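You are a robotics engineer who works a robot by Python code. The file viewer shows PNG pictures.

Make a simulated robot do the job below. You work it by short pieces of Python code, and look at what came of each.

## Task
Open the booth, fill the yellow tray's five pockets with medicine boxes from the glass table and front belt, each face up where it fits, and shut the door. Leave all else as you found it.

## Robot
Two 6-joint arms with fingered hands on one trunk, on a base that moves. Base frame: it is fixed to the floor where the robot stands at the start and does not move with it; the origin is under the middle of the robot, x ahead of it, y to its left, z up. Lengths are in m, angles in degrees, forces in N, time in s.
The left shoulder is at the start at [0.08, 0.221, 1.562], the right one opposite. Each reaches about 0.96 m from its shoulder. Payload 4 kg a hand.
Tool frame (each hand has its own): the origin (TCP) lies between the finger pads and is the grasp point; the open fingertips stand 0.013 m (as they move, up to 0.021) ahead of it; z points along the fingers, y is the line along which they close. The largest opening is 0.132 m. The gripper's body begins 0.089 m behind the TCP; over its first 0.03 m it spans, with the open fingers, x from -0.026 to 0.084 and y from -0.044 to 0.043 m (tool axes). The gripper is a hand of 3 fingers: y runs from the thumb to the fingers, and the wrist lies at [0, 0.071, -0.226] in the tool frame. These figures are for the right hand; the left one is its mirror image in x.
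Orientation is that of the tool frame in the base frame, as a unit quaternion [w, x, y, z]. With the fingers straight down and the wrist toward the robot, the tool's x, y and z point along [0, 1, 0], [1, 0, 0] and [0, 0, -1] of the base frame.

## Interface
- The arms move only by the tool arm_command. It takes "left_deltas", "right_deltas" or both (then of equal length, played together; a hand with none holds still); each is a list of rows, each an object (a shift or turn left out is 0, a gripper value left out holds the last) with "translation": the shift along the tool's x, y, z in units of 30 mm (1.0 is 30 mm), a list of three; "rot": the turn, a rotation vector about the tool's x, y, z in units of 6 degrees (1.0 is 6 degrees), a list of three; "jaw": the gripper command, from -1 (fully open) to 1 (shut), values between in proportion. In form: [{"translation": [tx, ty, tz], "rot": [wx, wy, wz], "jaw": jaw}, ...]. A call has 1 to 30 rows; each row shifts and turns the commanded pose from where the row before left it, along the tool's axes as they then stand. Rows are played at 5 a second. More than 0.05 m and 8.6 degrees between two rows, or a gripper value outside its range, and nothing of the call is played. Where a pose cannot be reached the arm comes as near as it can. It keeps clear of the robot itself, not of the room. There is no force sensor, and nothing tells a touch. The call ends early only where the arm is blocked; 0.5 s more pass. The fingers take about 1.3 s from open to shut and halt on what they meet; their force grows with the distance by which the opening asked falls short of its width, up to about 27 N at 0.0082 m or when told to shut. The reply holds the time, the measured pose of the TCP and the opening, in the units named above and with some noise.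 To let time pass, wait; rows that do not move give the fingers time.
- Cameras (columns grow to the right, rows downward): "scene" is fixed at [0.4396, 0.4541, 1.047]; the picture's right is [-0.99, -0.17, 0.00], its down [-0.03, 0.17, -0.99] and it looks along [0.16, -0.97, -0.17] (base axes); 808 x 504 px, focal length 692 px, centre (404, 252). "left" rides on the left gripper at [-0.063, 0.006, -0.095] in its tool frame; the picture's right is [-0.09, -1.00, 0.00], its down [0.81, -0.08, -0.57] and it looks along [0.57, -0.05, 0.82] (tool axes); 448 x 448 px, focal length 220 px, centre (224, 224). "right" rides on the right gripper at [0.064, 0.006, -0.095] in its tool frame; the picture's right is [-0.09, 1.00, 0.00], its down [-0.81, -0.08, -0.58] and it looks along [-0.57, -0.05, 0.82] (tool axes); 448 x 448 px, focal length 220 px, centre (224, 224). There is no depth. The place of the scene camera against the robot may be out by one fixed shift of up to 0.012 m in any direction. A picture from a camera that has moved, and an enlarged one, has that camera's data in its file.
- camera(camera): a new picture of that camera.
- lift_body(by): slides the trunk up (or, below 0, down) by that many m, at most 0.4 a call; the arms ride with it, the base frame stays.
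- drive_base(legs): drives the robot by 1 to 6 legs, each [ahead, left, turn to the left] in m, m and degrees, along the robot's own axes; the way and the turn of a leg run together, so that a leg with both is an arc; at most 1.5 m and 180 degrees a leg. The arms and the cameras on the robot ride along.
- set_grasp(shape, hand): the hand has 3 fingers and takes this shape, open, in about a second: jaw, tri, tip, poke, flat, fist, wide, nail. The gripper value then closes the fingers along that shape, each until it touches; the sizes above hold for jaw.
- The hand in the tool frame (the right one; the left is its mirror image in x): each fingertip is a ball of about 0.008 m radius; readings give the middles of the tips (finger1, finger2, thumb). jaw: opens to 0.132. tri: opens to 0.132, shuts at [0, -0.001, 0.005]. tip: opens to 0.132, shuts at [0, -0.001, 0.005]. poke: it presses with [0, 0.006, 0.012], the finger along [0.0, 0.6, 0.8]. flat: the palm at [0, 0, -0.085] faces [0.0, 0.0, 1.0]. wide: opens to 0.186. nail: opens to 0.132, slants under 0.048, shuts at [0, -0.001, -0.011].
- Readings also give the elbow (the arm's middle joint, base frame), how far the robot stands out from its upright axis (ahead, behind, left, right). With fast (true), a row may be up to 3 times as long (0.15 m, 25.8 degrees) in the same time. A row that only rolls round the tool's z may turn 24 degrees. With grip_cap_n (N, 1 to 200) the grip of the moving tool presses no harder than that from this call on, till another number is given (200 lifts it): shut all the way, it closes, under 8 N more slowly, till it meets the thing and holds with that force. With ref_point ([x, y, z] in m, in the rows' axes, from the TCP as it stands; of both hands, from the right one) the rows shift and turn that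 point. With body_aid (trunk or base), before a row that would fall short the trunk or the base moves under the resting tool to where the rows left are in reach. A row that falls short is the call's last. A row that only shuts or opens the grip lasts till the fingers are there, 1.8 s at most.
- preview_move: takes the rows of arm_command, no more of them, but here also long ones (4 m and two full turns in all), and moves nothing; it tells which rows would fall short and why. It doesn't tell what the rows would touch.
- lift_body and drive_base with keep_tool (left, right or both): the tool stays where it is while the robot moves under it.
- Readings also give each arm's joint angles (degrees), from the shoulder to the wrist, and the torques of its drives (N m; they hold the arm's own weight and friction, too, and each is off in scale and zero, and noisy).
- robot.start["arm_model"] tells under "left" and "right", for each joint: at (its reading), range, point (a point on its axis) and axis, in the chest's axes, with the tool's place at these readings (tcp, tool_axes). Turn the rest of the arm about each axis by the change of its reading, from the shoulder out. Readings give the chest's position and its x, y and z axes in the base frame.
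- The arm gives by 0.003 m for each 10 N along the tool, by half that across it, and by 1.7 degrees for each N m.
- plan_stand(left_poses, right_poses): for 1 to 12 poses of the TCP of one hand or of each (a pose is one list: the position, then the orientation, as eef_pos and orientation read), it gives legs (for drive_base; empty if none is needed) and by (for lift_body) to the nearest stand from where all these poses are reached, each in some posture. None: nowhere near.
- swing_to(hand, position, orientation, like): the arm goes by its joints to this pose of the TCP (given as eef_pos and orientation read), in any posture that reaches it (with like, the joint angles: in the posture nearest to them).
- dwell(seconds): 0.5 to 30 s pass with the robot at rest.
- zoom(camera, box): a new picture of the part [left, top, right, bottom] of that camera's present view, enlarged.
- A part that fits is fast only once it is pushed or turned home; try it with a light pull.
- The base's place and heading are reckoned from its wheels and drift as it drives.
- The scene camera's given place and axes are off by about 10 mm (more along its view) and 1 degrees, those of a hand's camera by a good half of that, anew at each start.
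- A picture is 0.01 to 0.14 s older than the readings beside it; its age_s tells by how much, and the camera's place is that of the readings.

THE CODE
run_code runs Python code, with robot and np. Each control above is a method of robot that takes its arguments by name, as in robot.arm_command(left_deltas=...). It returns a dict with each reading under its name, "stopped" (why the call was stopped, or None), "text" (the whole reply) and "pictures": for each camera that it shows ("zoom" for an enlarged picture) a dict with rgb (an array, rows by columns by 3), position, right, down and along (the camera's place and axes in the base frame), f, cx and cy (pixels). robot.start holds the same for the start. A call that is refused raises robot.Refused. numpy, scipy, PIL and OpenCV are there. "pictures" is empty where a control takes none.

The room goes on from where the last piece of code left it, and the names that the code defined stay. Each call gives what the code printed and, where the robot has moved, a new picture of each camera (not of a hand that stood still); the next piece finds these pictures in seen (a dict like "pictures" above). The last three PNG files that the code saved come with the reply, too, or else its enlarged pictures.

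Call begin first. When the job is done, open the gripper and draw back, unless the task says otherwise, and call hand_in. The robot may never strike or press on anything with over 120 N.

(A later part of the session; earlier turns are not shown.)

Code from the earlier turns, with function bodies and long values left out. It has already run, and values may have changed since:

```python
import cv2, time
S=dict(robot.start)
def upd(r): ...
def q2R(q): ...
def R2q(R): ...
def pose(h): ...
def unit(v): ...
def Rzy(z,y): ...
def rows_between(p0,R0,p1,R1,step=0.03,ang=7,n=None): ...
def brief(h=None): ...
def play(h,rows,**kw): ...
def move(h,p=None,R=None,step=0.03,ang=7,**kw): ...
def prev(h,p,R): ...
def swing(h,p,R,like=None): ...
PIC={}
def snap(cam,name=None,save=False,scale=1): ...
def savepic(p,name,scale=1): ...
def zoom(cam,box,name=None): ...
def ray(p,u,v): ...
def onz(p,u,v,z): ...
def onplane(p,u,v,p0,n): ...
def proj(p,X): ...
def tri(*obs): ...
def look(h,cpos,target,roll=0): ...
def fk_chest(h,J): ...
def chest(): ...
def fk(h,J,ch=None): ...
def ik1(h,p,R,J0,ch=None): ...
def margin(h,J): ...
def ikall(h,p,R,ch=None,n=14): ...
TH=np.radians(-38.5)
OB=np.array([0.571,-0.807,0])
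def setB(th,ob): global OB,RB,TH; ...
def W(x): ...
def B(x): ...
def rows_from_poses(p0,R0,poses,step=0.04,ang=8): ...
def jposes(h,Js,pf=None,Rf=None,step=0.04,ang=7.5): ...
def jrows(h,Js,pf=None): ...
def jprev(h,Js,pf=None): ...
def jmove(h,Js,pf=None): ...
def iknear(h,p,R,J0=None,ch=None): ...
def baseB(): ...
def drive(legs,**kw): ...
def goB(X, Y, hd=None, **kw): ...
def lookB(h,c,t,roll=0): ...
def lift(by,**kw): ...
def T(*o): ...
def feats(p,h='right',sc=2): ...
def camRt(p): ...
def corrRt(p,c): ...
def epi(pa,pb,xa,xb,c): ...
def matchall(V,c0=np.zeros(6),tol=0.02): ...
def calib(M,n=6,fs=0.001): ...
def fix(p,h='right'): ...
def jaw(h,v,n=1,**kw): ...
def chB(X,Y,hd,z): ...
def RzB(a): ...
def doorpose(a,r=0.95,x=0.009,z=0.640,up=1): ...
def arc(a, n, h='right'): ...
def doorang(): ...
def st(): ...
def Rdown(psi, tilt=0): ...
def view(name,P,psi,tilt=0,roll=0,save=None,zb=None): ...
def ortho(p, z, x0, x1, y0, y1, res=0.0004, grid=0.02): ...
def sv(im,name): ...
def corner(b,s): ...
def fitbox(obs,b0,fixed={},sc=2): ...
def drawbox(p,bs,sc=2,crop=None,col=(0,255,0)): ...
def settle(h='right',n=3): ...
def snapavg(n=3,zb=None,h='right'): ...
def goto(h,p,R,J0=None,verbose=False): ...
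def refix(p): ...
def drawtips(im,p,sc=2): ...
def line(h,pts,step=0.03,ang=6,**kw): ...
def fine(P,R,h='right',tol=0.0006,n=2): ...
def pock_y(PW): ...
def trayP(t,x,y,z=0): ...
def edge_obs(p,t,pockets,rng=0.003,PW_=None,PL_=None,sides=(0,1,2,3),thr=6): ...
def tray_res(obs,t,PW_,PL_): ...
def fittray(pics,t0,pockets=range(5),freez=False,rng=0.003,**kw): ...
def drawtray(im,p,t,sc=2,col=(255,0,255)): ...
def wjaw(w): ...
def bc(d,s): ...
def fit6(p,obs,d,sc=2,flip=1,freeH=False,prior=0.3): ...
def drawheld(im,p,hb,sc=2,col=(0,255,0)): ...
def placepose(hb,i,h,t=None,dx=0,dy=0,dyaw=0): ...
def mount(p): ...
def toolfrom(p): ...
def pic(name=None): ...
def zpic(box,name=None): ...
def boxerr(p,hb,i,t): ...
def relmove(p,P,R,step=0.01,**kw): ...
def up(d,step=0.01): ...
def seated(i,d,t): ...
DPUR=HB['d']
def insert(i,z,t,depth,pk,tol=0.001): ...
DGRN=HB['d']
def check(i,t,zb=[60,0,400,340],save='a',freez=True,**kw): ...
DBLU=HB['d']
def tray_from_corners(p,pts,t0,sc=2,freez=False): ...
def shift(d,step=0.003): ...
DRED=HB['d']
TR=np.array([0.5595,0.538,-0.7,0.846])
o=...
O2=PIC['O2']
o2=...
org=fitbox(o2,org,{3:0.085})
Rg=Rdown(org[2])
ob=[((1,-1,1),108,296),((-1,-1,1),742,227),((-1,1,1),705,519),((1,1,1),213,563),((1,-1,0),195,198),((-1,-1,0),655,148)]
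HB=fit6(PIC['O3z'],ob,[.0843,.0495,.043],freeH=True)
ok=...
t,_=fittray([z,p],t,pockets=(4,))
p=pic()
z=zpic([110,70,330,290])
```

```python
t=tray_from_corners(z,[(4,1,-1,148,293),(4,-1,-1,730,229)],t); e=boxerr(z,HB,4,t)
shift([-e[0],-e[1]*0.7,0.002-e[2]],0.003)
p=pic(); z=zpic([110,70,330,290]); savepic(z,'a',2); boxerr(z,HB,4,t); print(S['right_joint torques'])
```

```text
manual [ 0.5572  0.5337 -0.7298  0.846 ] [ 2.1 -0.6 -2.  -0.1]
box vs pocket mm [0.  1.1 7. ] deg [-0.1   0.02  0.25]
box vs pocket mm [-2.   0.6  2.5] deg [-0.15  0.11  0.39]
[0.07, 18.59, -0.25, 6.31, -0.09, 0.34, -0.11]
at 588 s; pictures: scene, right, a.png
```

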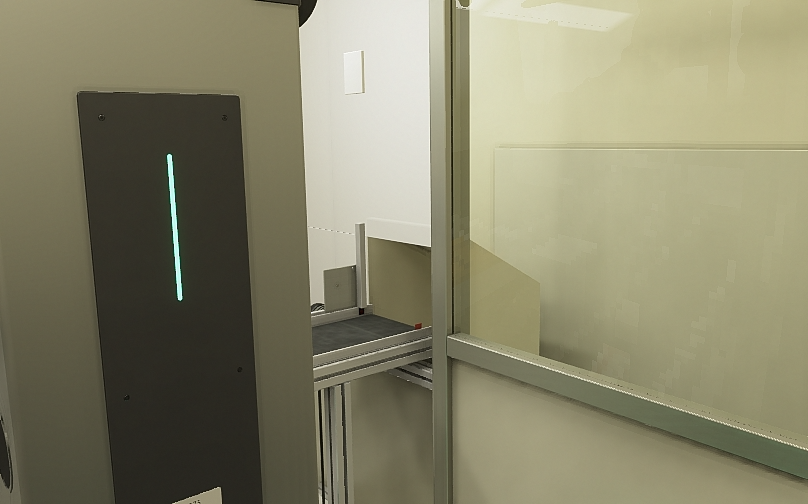

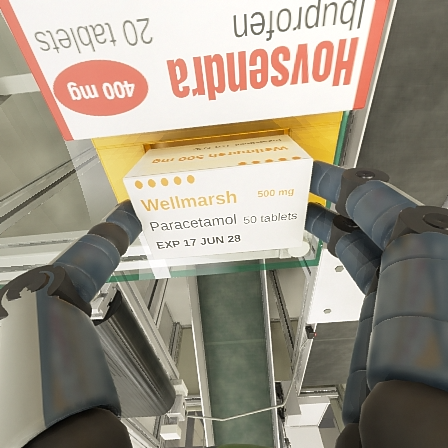

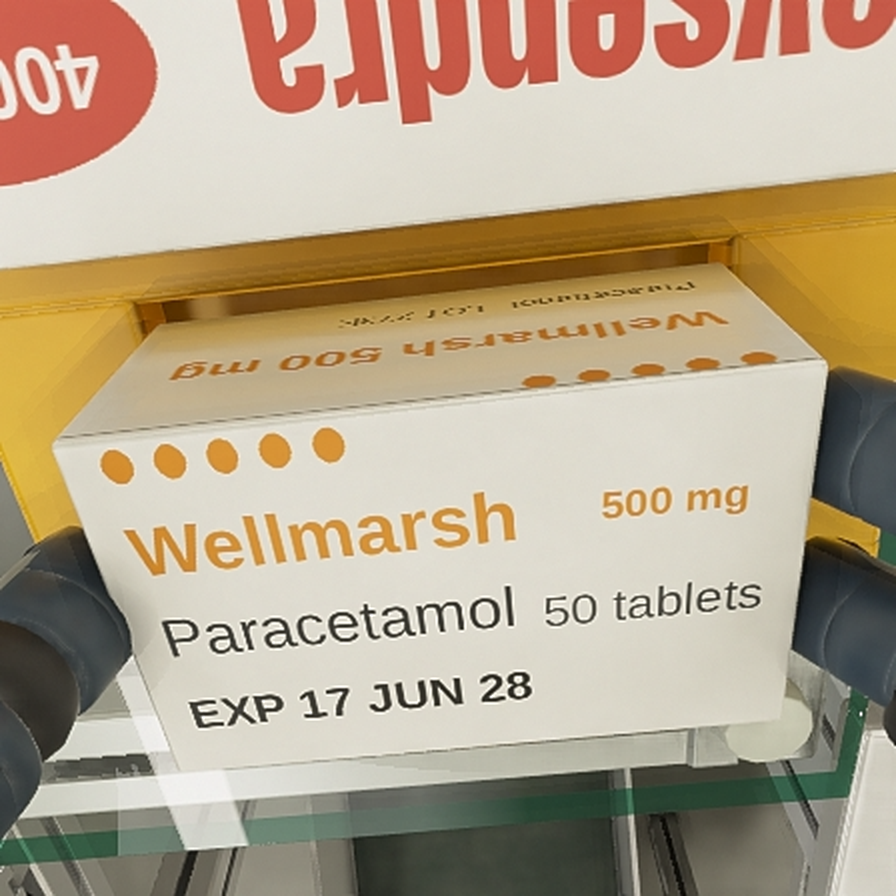

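```python
t=tray_from_corners(z,[(4,1,-1,135,305),(4,-1,-1,735,238)],t); e=boxerr(z,HB,4,t)
shift([-e[0]*0.6,-e[1]*0.6,-0.003-e[2]],0.002)
p=pic(); z=zpic([110,70,330,290]); savepic(z,'a',2); e=boxerr(z,HB,4,t); print(S['right_joint torques'])
if S['right_joint torques'][3]>5.7:
    shift([0,0,-0.005],0.002)
    p=pic(); z=zpic([110,70,330,290]); savepic(z,'b',2); e=boxerr(z,HB,4,t); print(S['right_joint torques'])
```

```text
manual [ 0.5563  0.5337 -0.4936  0.846 ] [ 3.6 -1.1 -3.5 -0.2]
box vs pocket mm [-0.5  0.7  2.5] deg [-0.15  0.11  0.15]
box vs pocket mm [ 0.2  0.2 -3. ] deg [-0.18 -0.02  0.08]
[-0.09, 18.37, -0.03, 6.15, -0.22, 0.38, -0.05]
box vs pocket mm [ 0.9 -0.5 -8.8] deg [-0.07 -0.02  0.13]
[-0.25, 18.52, -0.09, 6.03, -0.21, 0.4, -0.07]
at 591 s; pictures: scene, right, a.png, b.png
```

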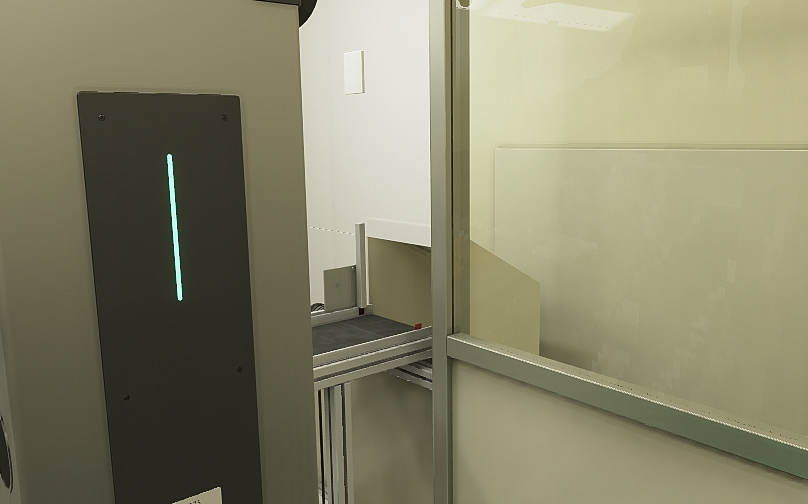

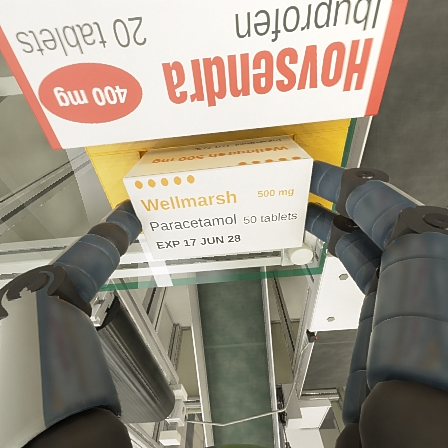

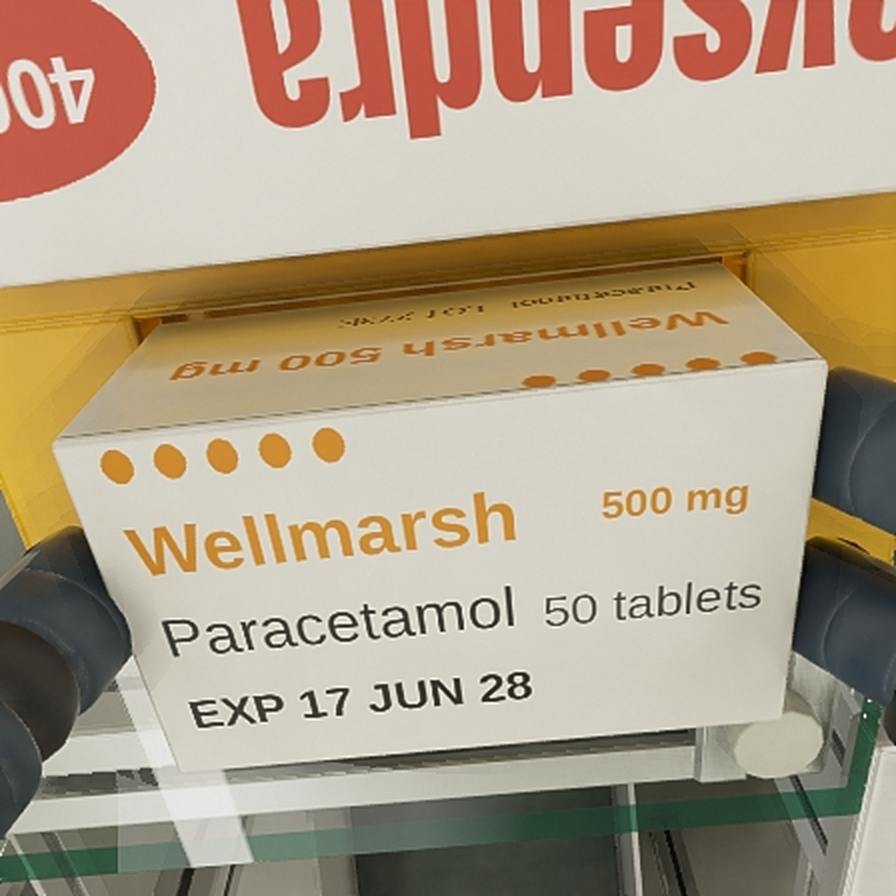

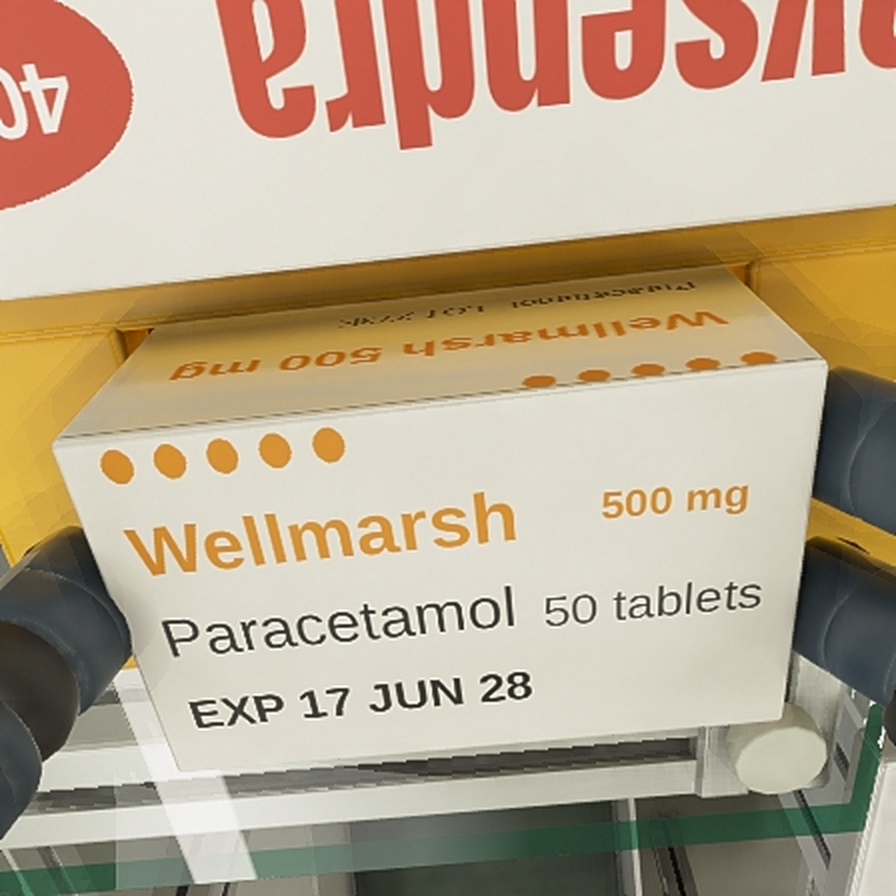

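```python
DORG=HB['d']
jaw('right',wjaw(0.10),3); print(S['right_opening']); up(0.07)
jaw('right',-1,2)
TRf=np.array([0.5568,0.5333,-0.55,0.846])
allb=[seated(i,d,TRf) for i,d in enumerate((DBLU,DGRN,DPUR,DRED,DORG))]
p=pic(); z=zpic([40,0,400,360]); sv(drawbox(z,allb[3:]),'a')
ok=line('right',[([0.45,0.62,0.99],Rdown(172)),([0.36,0.55,0.96],Rdown(135)),([0.31,0.535,0.90],Rdown(100,10))]); brief('right')
p=pic('F1'); sv(drawbox(p,allb),'b')
```

```text
0.1002
right hand would fall short: row 16, 17, 18, 19 (row 16: joint 5 at its end (1 is at the shoulder); short by 0.01 m and 5.0 degrees; the last pose is in reach with the trunk moved by 0.1 m; with body_aid the robot looks for a place from which the rows are in reach)
right fingertips at the last pose, as now bent (base frame): [[1.219, -0.575, 0.89], [1.24, -0.586, 0.895], [1.155, -0.71, 0.898]]
right pos [1.4673, -0.7023, 0.947] q [-0.004, -0.422, 0.907, 0.0] open 0.1316 J [-18.4, 65.5, 0.0, 42.5, -12.4, -70.0, -161.9] elb [1.1005, -0.5278, 1.1057]
t 595.5 base [0.851, -0.1732, -40.4] chest [0.8556, -0.1743, 1.2265] stopped None
at 596 s; pictures: scene, right, a.png, b.png
```

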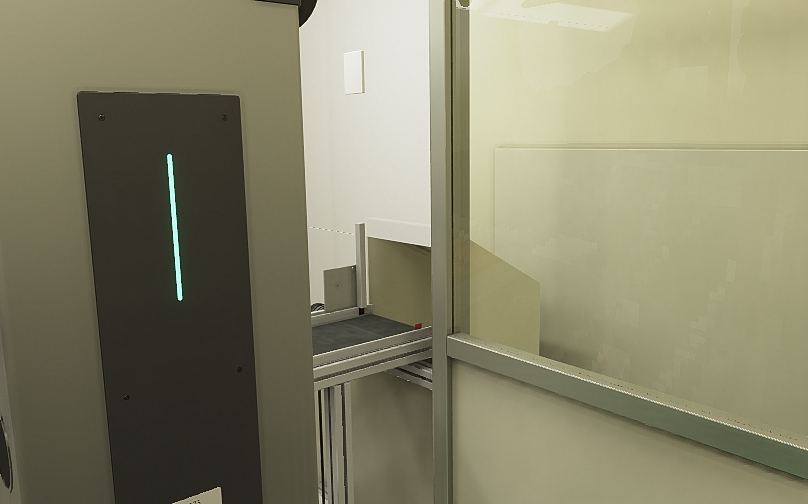

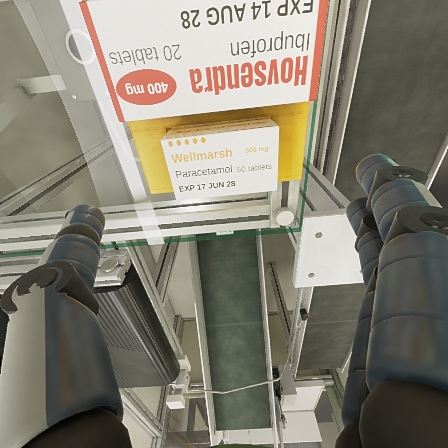

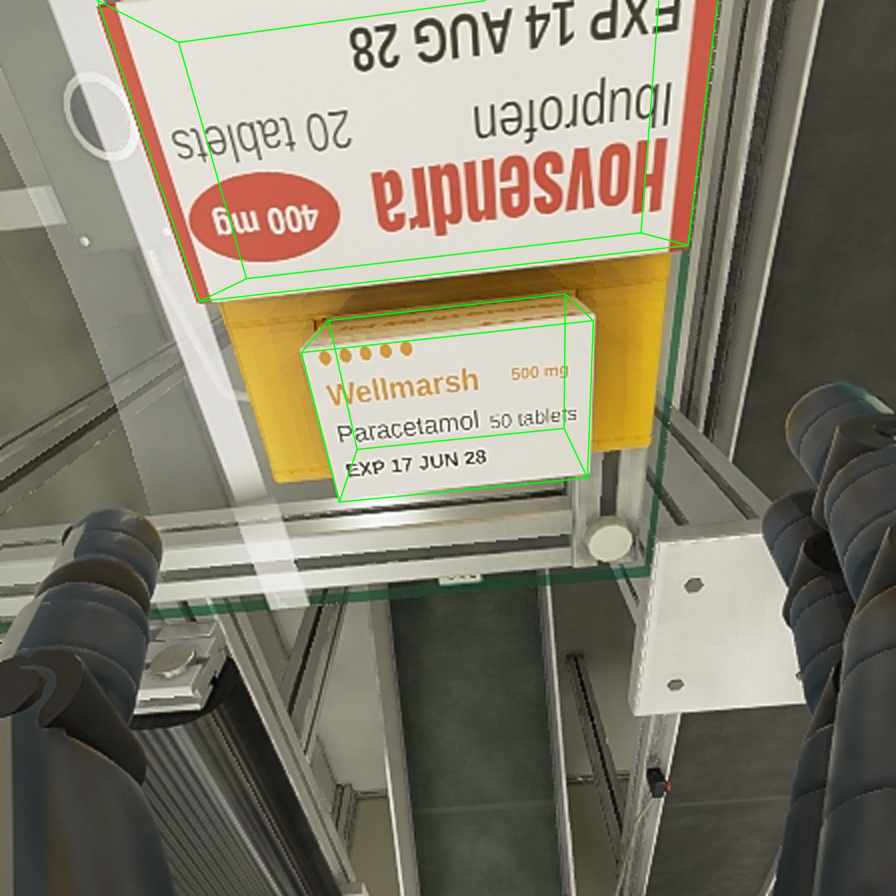

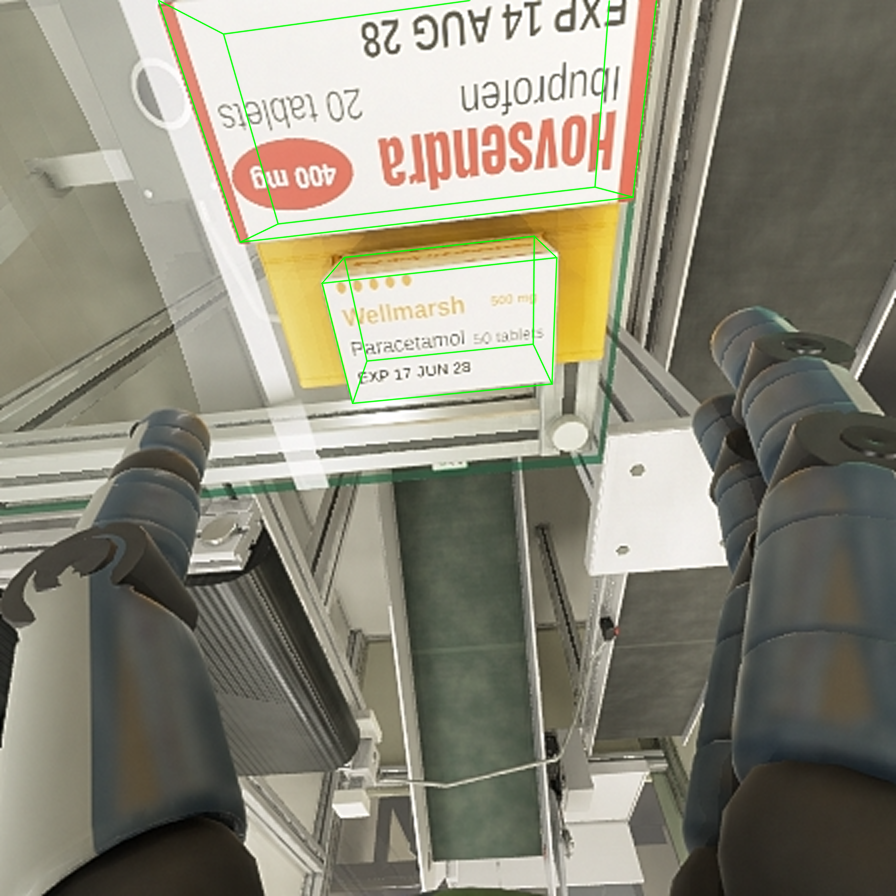

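```python
ok=line('right',[([0.45,0.62,0.97],Rdown(172))])
lift(0.13)
ok=line('right',[([0.38,0.56,1.02],Rdown(150)),([0.33,0.535,0.93],Rdown(112))]); brief('right')
p=pic('F1'); sv(drawbox(p,allb),'b'); savepic(p,'a',2)
```

```text
right pos [1.2062, -0.6582, 0.9314] q [0.0, 0.155, 0.988, 0.0] open 0.1316 J [-17.0, 22.8, 0.0, 96.7, -42.4, -108.8, -113.7] elb [0.9338, -0.4653, 1.0241]
t 602.7 base [0.851, -0.1732, -40.4] chest [0.8539, -0.1739, 1.3522] stopped None
at 603 s; pictures: scene, right, left, b.png, a.png
```

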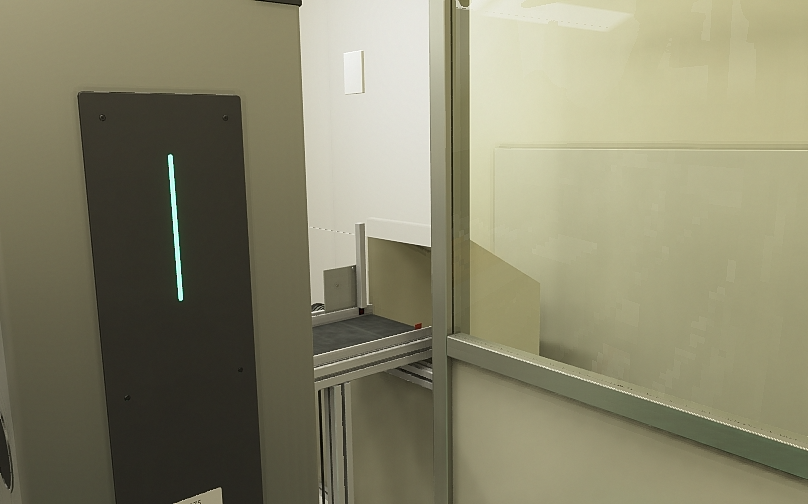

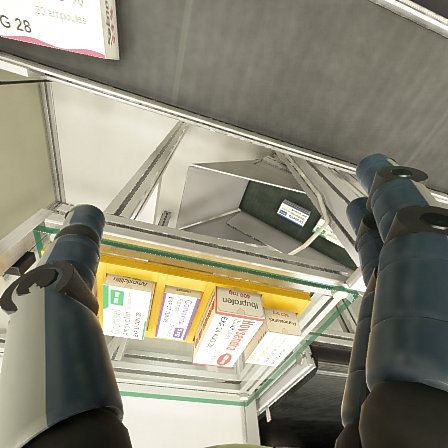

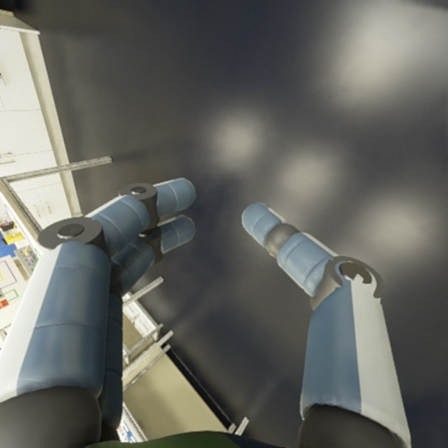

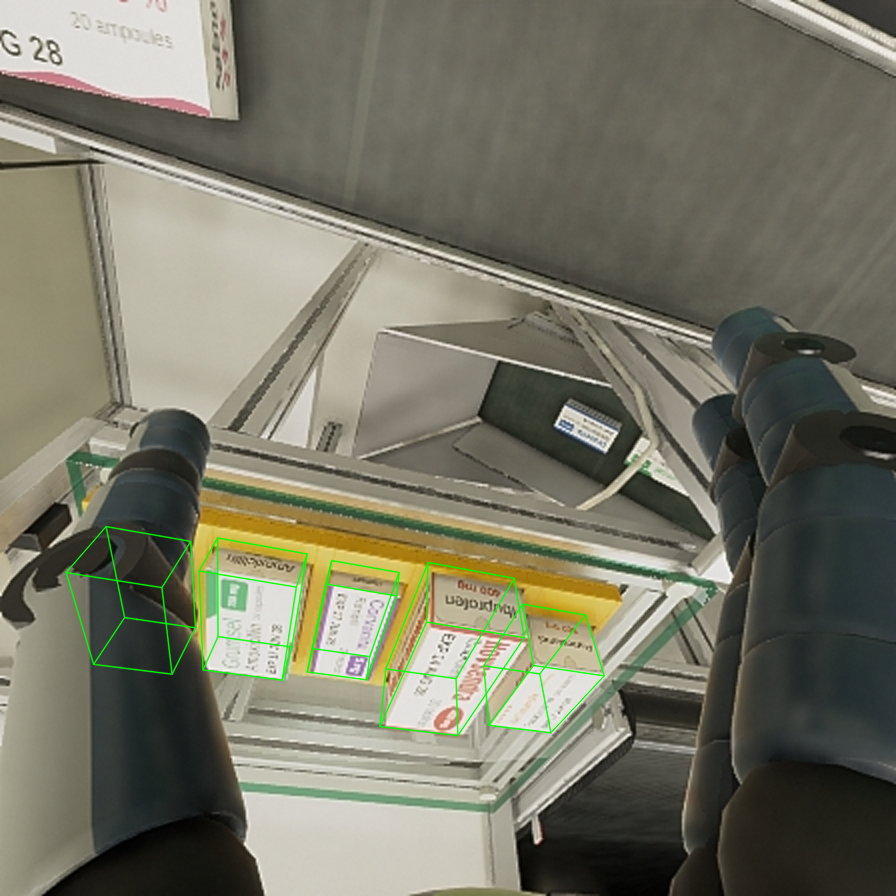

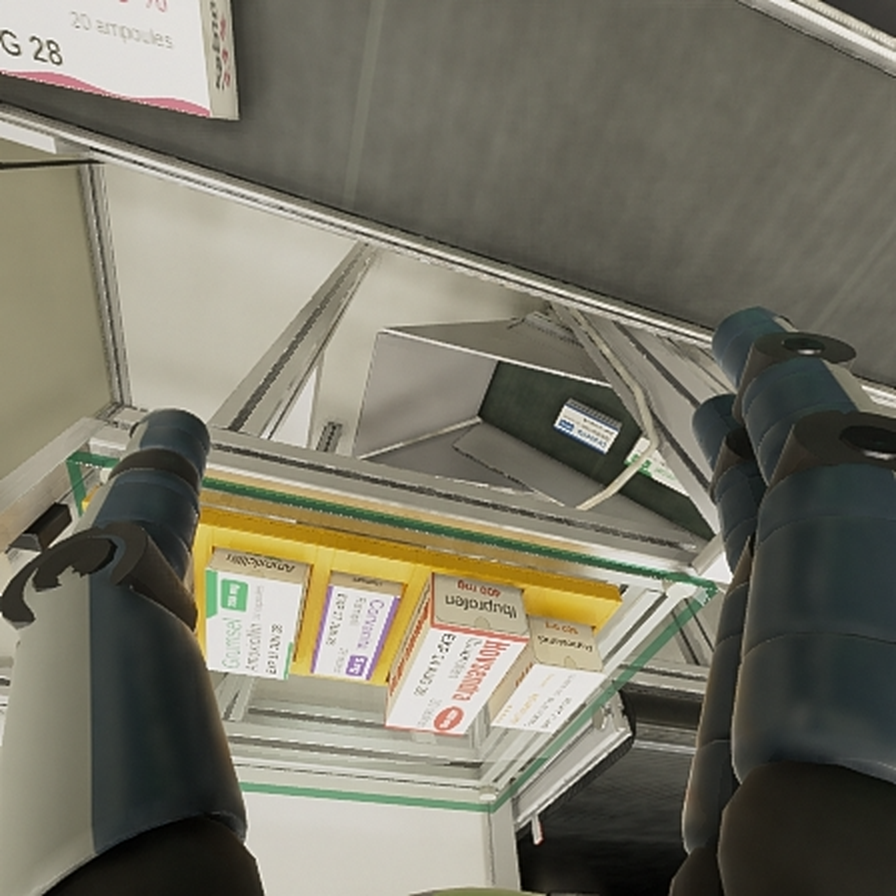

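```python
ok=line('right',[([0.27,0.53,0.93],Rdown(125))])
goB(-0.70,0.68); goB(-1.25,0.70)
def edgepose(a,r=1.04,z=0.95,x=0.03,hinge=(0,0)):
    Q=RzB(a); zt=Q@np.array([0,-1,0]); y=np.cross(zt,[0,0,1])
    return W(Q@np.array([x,r,z])+np.array([hinge[0],hinge[1],0])),RB@Rzy(zt,y)
J=np.array([40,0,0,100,80,-60,0.])
for stv in((-1.62,0.47,0,1.352),):
    for a,r in((92,1.14),(92,1.04),(80,1.04),(68,1.04),(56,1.04),(56,1.14)):
        J,e=ik1('right',*edgepose(a,r),J,chB(*stv)); _,_,pts=fk('right',J,chB(*stv)); print(a,r,np.round(J),round(e,4),'elbow',B(pts[3]).round(2))
s=snap('scene'); z=zoom('scene',[0,180,200,305]); savepic(z,'a')
```

```text
baseB [-0.7074  0.6834 -1.13  ]
baseB [-1.2732  0.7037 -1.43  ]
92 1.14 [  62.    0.    0.   91.   90. -104.    2.] 0.0 elbow [-1.52  0.21  0.98]
92 1.04 [ 50.   9.   0.  81.  90. -92.   0.] 0.0 elbow [-1.48  0.18  0.99]
80 1.04 [ 14. -13.   0. 104.  88. -44.   2.] 0.0 elbow [-1.59  0.26  0.98]
68 1.04 [-28.   3.   0.  88.  98.  10.  -8.] 0.0 elbow [-1.49  0.28  0.98]
56 1.04 [-42.  52.   0.  12.  58.  40.  41.] 0.0238 elbow [-1.3   0.46  1.15]
56 1.14 [-51.  51.   0.  12.  66.  49.  36.] 0.0121 elbow [-1.34  0.5   1.15]
at 611 s; pictures: scene, right, left, a.png
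```

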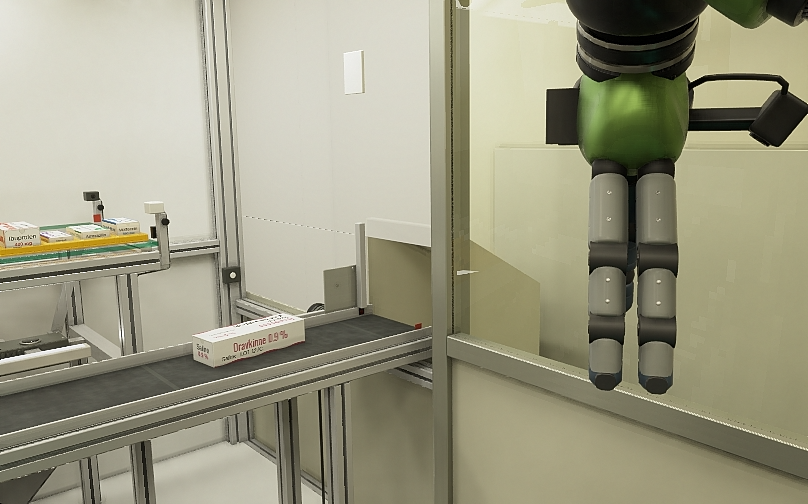

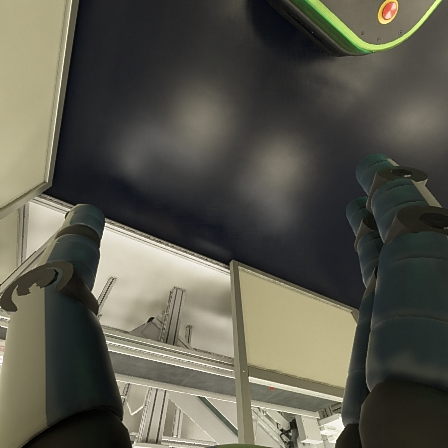

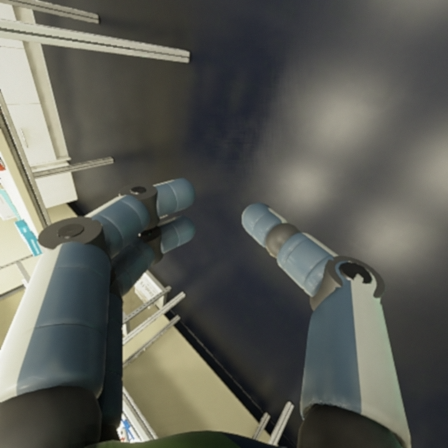

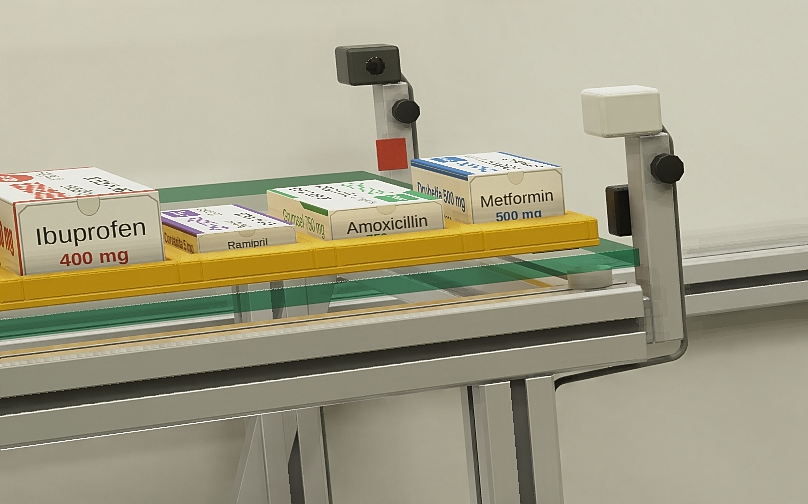

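```python
Jt=[5,-8,0,110,88,-35,0]
t_=jprev('right',[[-5,10,0,100,20,-70,-70],Jt]);print(t_[:50])
if 'every row' in t_:
    jmove('right',[[-5,10,0,100,20,-70,-70],Jt]); print(S['stands out'])
    goB(-1.62,0.72); goB(-1.62,0.52); print(B(pose('right')[0]))
    p,R=lookB('right',[-1.25,0.22,0.92],[-1.0,0.0,0.72]); print(goto('right',p,R)); p=pic('E1'); savepic(p,'a',2); brief('right')
```

```text
rows 34 B range [-0.7346  0.4687  0.9035] [-0.6135  0.6638  1.0706]
every row is in reach
right fingertips at the last
[0.667, 0.29, 0.68, 0.302]
baseB [-1.6293  0.7221 -1.03  ]
baseB [-1.6191  0.5173 -1.03  ]
[-0.9851  0.2802  1.0549]
True
right pos [-0.1913, 0.0134, 0.8636] q [0.501, 0.536, -0.418, 0.536] open 0.1316 J [13.6, -29.1, 0.0, 98.7, 145.9, -24.3, -65.1] elb [-0.4756, 0.4751, 1.0082]
t 628.9 base [-0.3026, 0.5755, -40.8] chest [-0.3048, 0.5725, 1.3512] stopped None
at 629 s; pictures: scene, right, left, a.png
```

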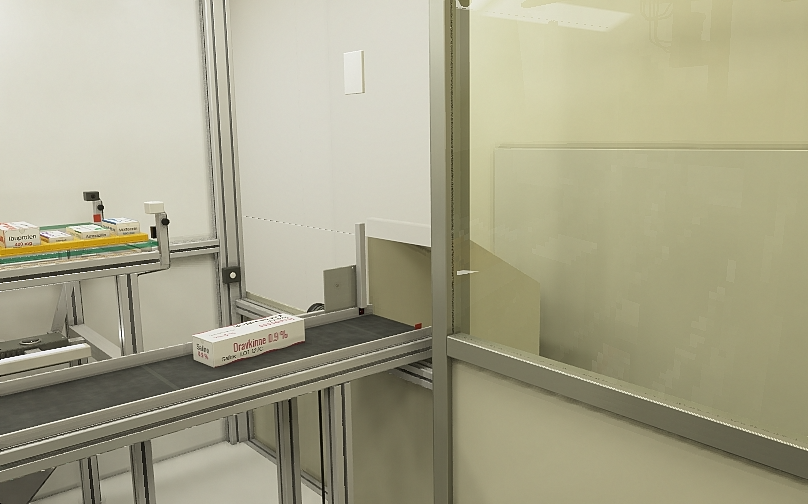

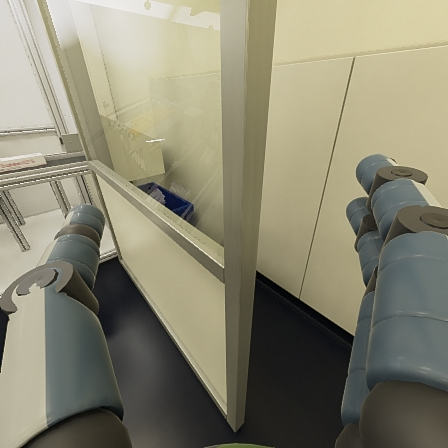

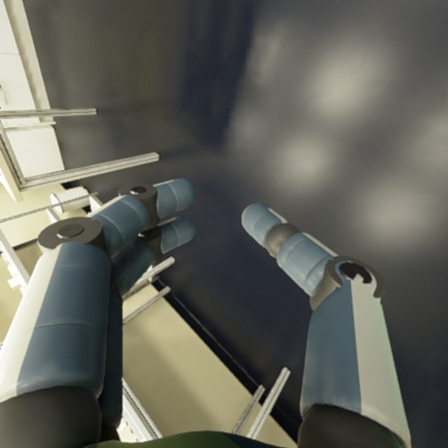

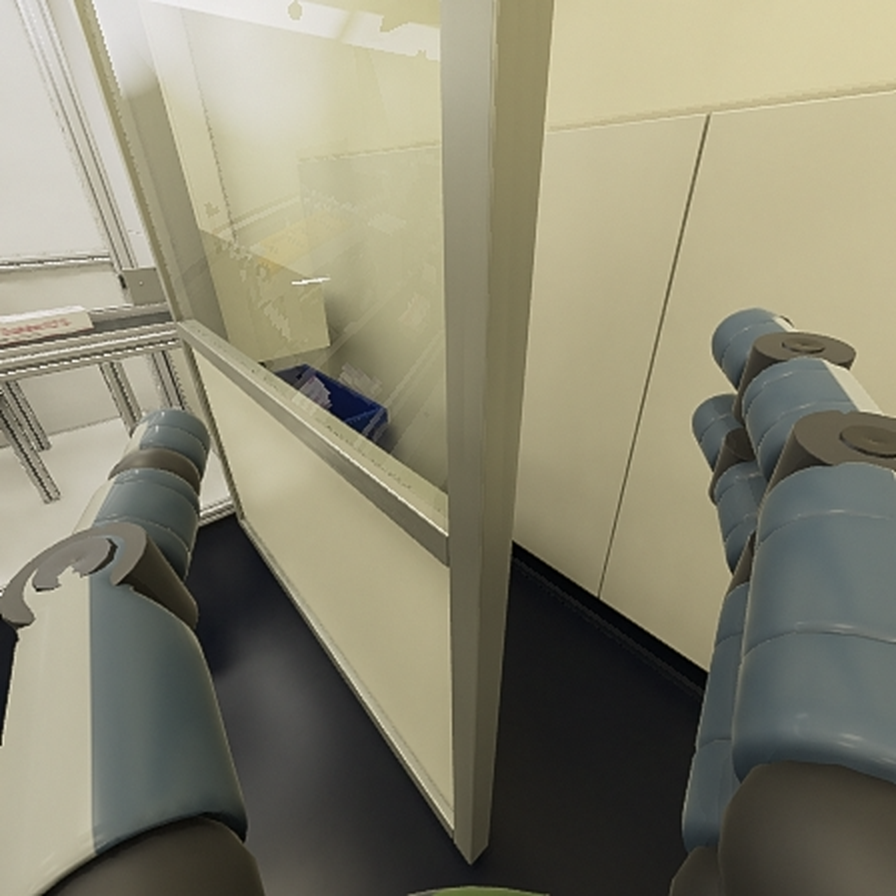

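```python
E1=PIC['E1']
a1=B(onz(E1,448/2,537/2,0.66)); a2_=B(onz(E1,178/2,324/2,0.66)); print(a1,a2_,np.degrees(np.arctan2(-(a1-a2_)[0],(a1-a2_)[1])))
print('bottom',B(onz(E1,471/2,864/2,0.027)),B(onz(E1,488/2,846/2,0.027)),B(onz(E1,455/2,843/2,0.027)))
goB(-1.62,0.47)
p,R=edgepose(88,1.17,z=1.03); print(goto('right',p,R)); brief('right')
p=pic('E2'); savepic(p,'a',2)
```

```text
[-1.0322  0.0308  0.66  ] [-0.0608  0.0035  0.66  ] 88.39273206711053
bottom [-1.0707  0.0327  0.027 ] [-1.0734 -0.0021  0.027 ] [-1.0358  0.0338  0.027 ]
baseB [-1.6215  0.4605 -0.93  ]
[ 56.3704 -15.2136   0.     119.5064  91.3899 -95.3633  14.5461] right hand would fall short: row 1, 2, 3, 4, 5, 6, 7, 8, 9, 10, 11 (row 1: the arm would meet the robot's body; short by 0.031 m and 6.0 degrees; another posture of the arm reaches the last pose; with body_aid the robot looks for a place from which the rows are in reach)
right fingertips at the last pose, as now bent (base frame): [[-0.287, -0.116, 1.042], [-0.288, -0.116, 1.018], [-0.189, -0.004, 1.03]]
False
right pos [-0.2249, -0.0244, 0.8638] q [0.501, 0.537, -0.417, 0.535] open 0.1316 J [13.6, -29.2, 0.0, 99.1, 145.1, -23.8, -64.2] elb [-0.5094, 0.4371, 1.0044]
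t 630.6 base [-0.3408, 0.5333, -40.7] chest [-0.3363, 0.5346, 1.3524] stopped None
at 631 s; pictures: scene, right, left, a.png
```

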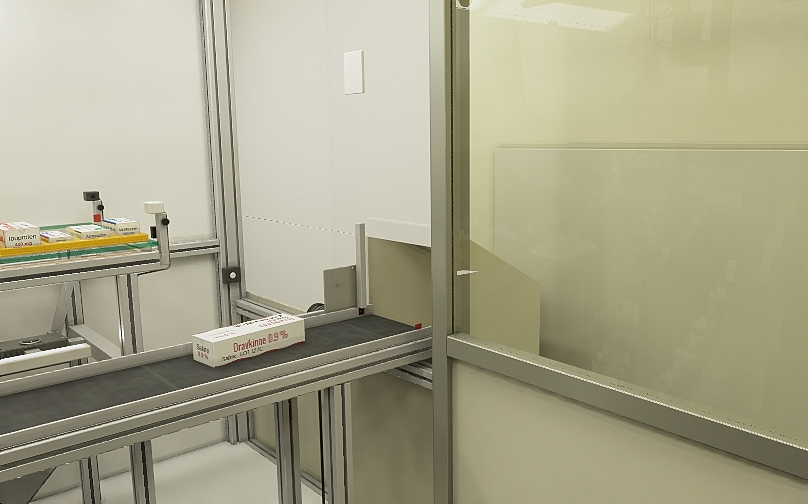

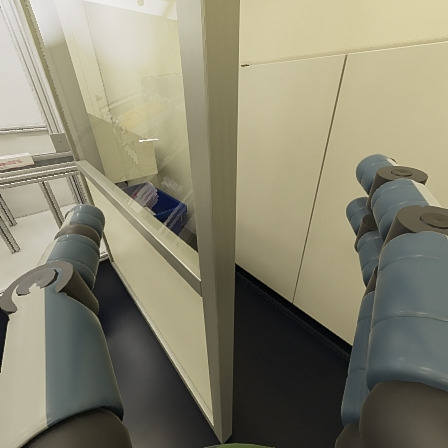

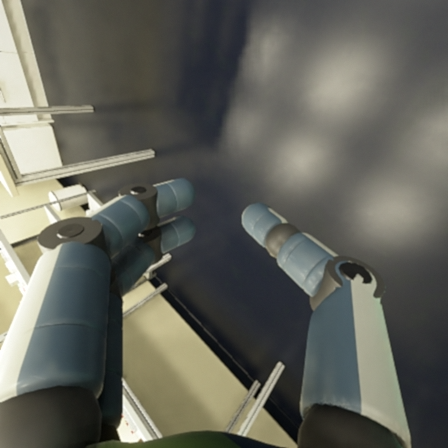

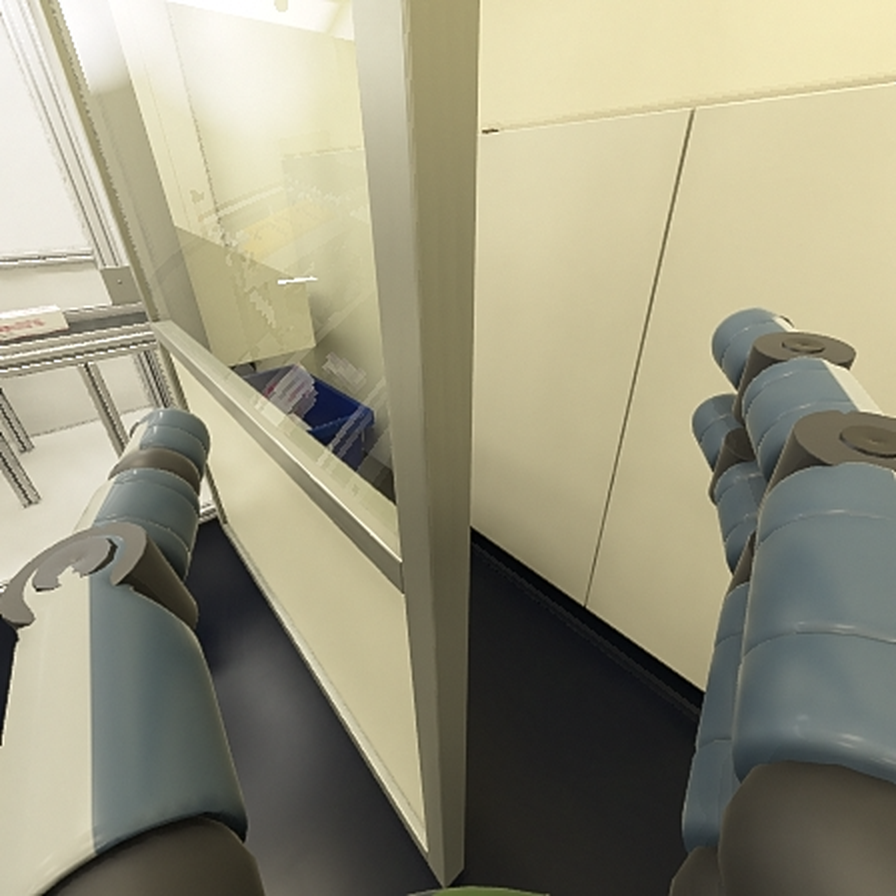

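```python
E2=PIC['E2']
a1=B(onz(E2,401/2,562/2,0.66)); a2_=B(onz(E2,152/2,324/2,0.66)); A0=np.degrees(np.arctan2(-(a1-a2_)[0],(a1-a2_)[1])); print(a1,a2_,A0)
hg=a1-RzB(A0)@np.array([0.054,1.0148,0.66]); print('hinge',hg)
setB(TH,W([hg[0],hg[1],0])); print(baseB())
def doordist(Pw,a):
    q=B(Pw)@RzB(a); dx=np.maximum(np.maximum(0.01-q[...,0],q[...,0]-0.055),0); dy=np.maximum(np.maximum(0-q[...,1],q[...,1]-1.057),0); return np.hypot(dx,dy)
HP=np.array([[0,0.08,0.01],[0,-0.08,0.01],[0.028,0.082,-0.03],[-0.028,0.082,-0.03],[0,-0.084,-0.03],[0.1,0,-0.095],[0,0,-0.09],[0,0.071,-0.226],[-0.06,0,-0.11]])
def clear(ps,a): return min(doordist(p+HP@R.T,a).min() for p,R in ps)
pe,Re=edgepose(A0,1.13,z=1.0,x=0.033); Je,e=iknear('right',pe,Re,[56,0,0,100,90,-95,10]); print(Je,e)
Jm=[35,-15,0,92,125,-65,-35]
ps=jposes('right',[Jm,Je],pe); print('clear',clear(ps,A0)); print(jprev('right',[Jm,Je],pe))
```

```text
[-1.0327  0.0312  0.66  ] [-0.0472  0.0029  0.66  ] 88.35648025505814
hinge [-0.0199 -0.0519  0.    ]
[-1.6017  0.5124 -0.93  ]
[ 58.6124  -6.3448   0.     106.5314  91.4404 -98.0111  10.4391] 4.904563159822672e-12
clear 0.04952998420152835
rows 11 B range [-1.1411  0.0654  0.8853] [-1.097   0.148   1.0119]
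right hand would fall short: row 1, 2, 3, 4, 5, 6, 7, 8, 9, 10, 11 (row 1: the arm would meet the robot's body; short by 0.027 m and 6.0 degrees; another posture of the arm reaches the last pose; with body_aid the robot looks for a place from which the rows are in reach)
right fingertips at the last pose, as now bent (base frame): [[-0.308, -0.172, 1.012], [-0.309, -0.172, 0.988], [-0.211, -0.059, 1.0]]
at 631 s; pictures: scene
```

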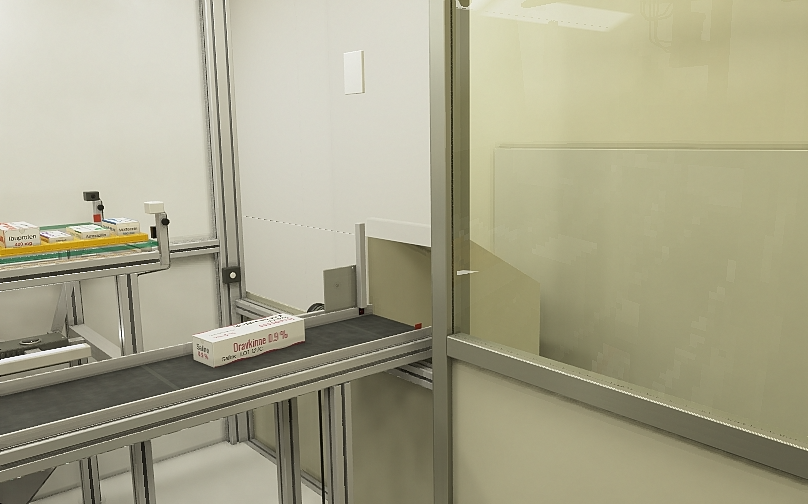

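```python
for Ws in ([[10,-14,0,80,130,-45,-50],[30,-8,0,80,110,-85,-20]],[[8,-15,0,90,120,-50,-40],[30,-8,0,90,100,-85,-10]],[[8,-16,0,100,110,-50,-30],[25,-10,0,100,95,-85,0]]):
    ps=jposes('right',Ws+[Je],pe); t_=jprev('right',Ws+[Je],pe); print('clear',round(clear(ps,A0),3),t_[:150])
```

```text
rows 15 B range [-1.1286  0.0654  0.8414] [-1.0478  0.2428  1.    ]
clear 0.005 every row is in reach
right fingertips at the last pose, as now bent (base frame): [[-0.308, -0.172, 1.012], [-0.309, -0.172, 0.988], [-0.211, -0.059,
rows 15 B range [-1.1296  0.0654  0.8766] [-1.0385  0.2909  1.    ]
clear 0.001 every row is in reach
right fingertips at the last pose, as now bent (base frame): [[-0.308, -0.172, 1.012], [-0.309, -0.171, 0.988], [-0.211, -0.059,
rows 18 B range [-1.1336  0.0654  0.884 ] [-1.0384  0.3098  1.    ]
clear 0.006 every row is in reach
right fingertips at the last pose, as now bent (base frame): [[-0.308, -0.172, 1.012], [-0.309, -0.172, 0.988], [-0.211, -0.06,
at 631 s; pictures: scene
```

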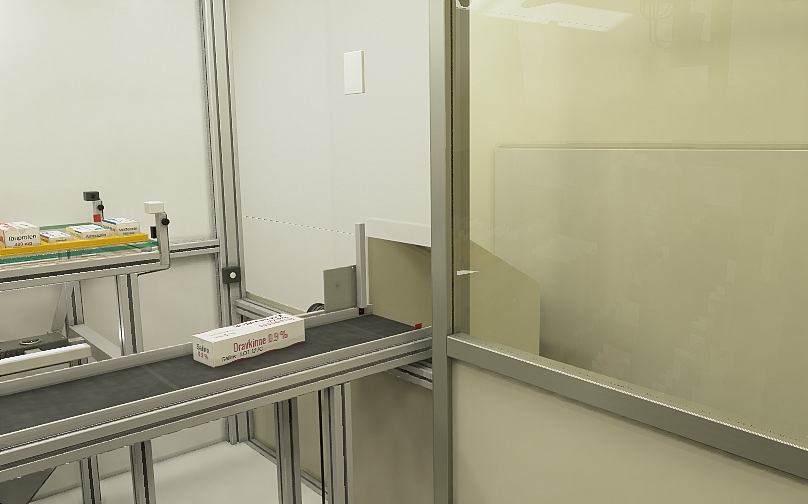

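```python
b0=baseB(); goB(b0[0],b0[1]+0.25)
Ws=[[8,-15,0,90,120,-50,-40],[30,-8,0,90,100,-85,-10]]
ps=jposes('right',Ws+[Je]); t_=jprev('right',Ws+[Je]); print('clear',round(clear(ps,A0),3),t_[:40])
if 'every row' in t_ and clear(ps,A0)>0.08:
    jmove('right',Ws+[Je]); print(B(pose('right')[0]))
    goB(b0[0],b0[1]); settle(); print(B(pose('right')[0])); move('right',pe,Re,step=0.01)
    p=pic('E3'); im=drawtips(drawbox(p,[]),p)
    for x in(0.0125,0.0525):
        uv=proj(p,W(np.array([RzB(A0)@np.array([x,1.057,zz]) for zz in(0.75,1.15)])))*2; cv2.line(im,tuple(uv[0].astype(int).tolist()),tuple(uv[1].astype(int).tolist()),(255,0,0),1)
    sv(im,'a')
```

```text
baseB [-1.5995  0.772  -1.03  ]
rows 15 B range [-1.129   0.3213  0.8784] [-1.0372  0.5485  1.0007]
clear 0.168 every row is in reach
right fingertips a
[-1.1253  0.321   1.0003]
baseB [-1.6017  0.5043 -1.23  ]
[-1.1291  0.0513  0.9998]
at 642 s; pictures: scene, right, left, a.png
```

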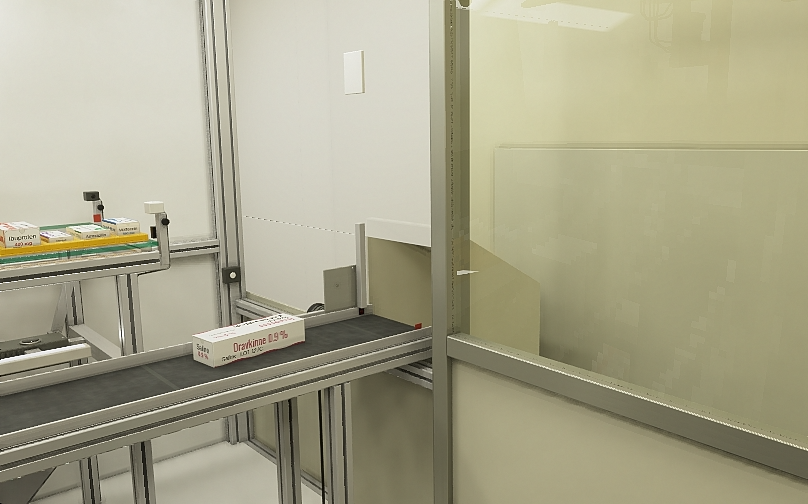

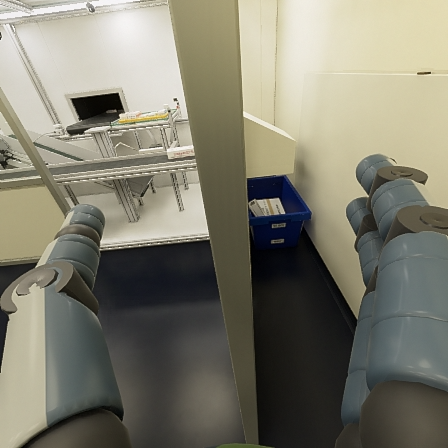

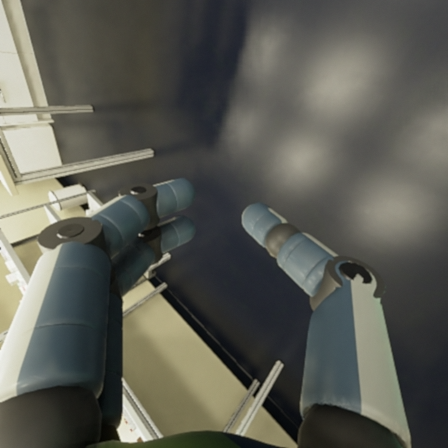

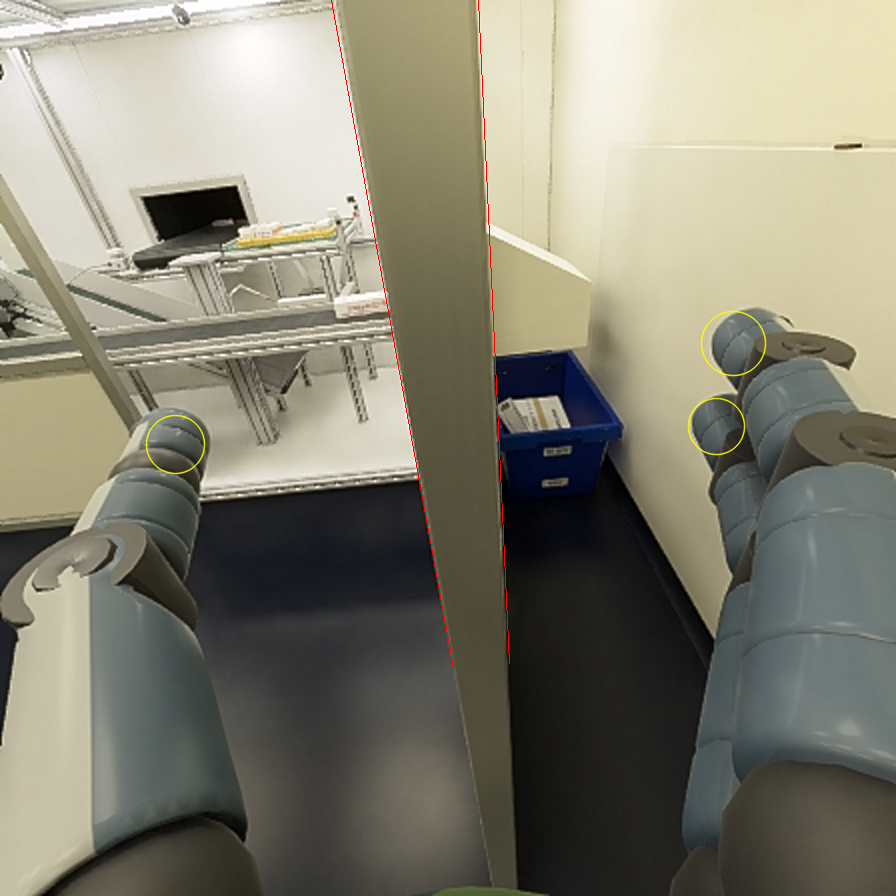

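```python
jaw('right',wjaw(0.085),2)
move('right',*edgepose(A0,1.042,z=1.0,x=0.0325),step=0.015)
jaw('right',1,3,grip_cap_n=12); print(S['right_opening'],S['right_fingertips'])
def arcrows(a,n,h='right'):
    p0,R0=pose(h); return rows_from_poses(p0,R0,[(OB+RzB(a*k/n)@(p0-OB),RzB(a*k/n)@R0) for k in range(1,n+1)])
t_=robot.preview_move(right_deltas=arcrows(-28,28))['text']; print(t_[:200])
if 0.03<S['right_opening']<0.045 and 'every row' in t_:
    arc(-4,8); print(S['right_opening'],S['right_joint torques'])
    arc(-24,30); print(S['right_opening'],S['right_joint torques'],S['right_joint angles'],B(pose('right')[0]))
```

```text
0.0364 [[0.0119, 0.0263, 0.0052], [-0.0118, 0.0263, 0.0053], [0.0003, -0.0264, 0.0038]]
every row is in reach
right fingertips at the last pose, as now bent (base frame): [[0.203, 0.087, 1.013], [0.203, 0.087, 0.989], [0.251, 0.107, 1.001]]
0.0365 [0.22, 4.1, -0.17, 5.51, 0.93, -0.03, -0.12]
0.037 [2.76, 12.16, -0.2, 6.02, -0.55, -0.34, -0.18] [-39.2, 20.7, 0.0, 73.2, -83.0, -27.4, 172.0] [-0.8917  0.5493  1.0012]
at 657 s; pictures: scene, right
```

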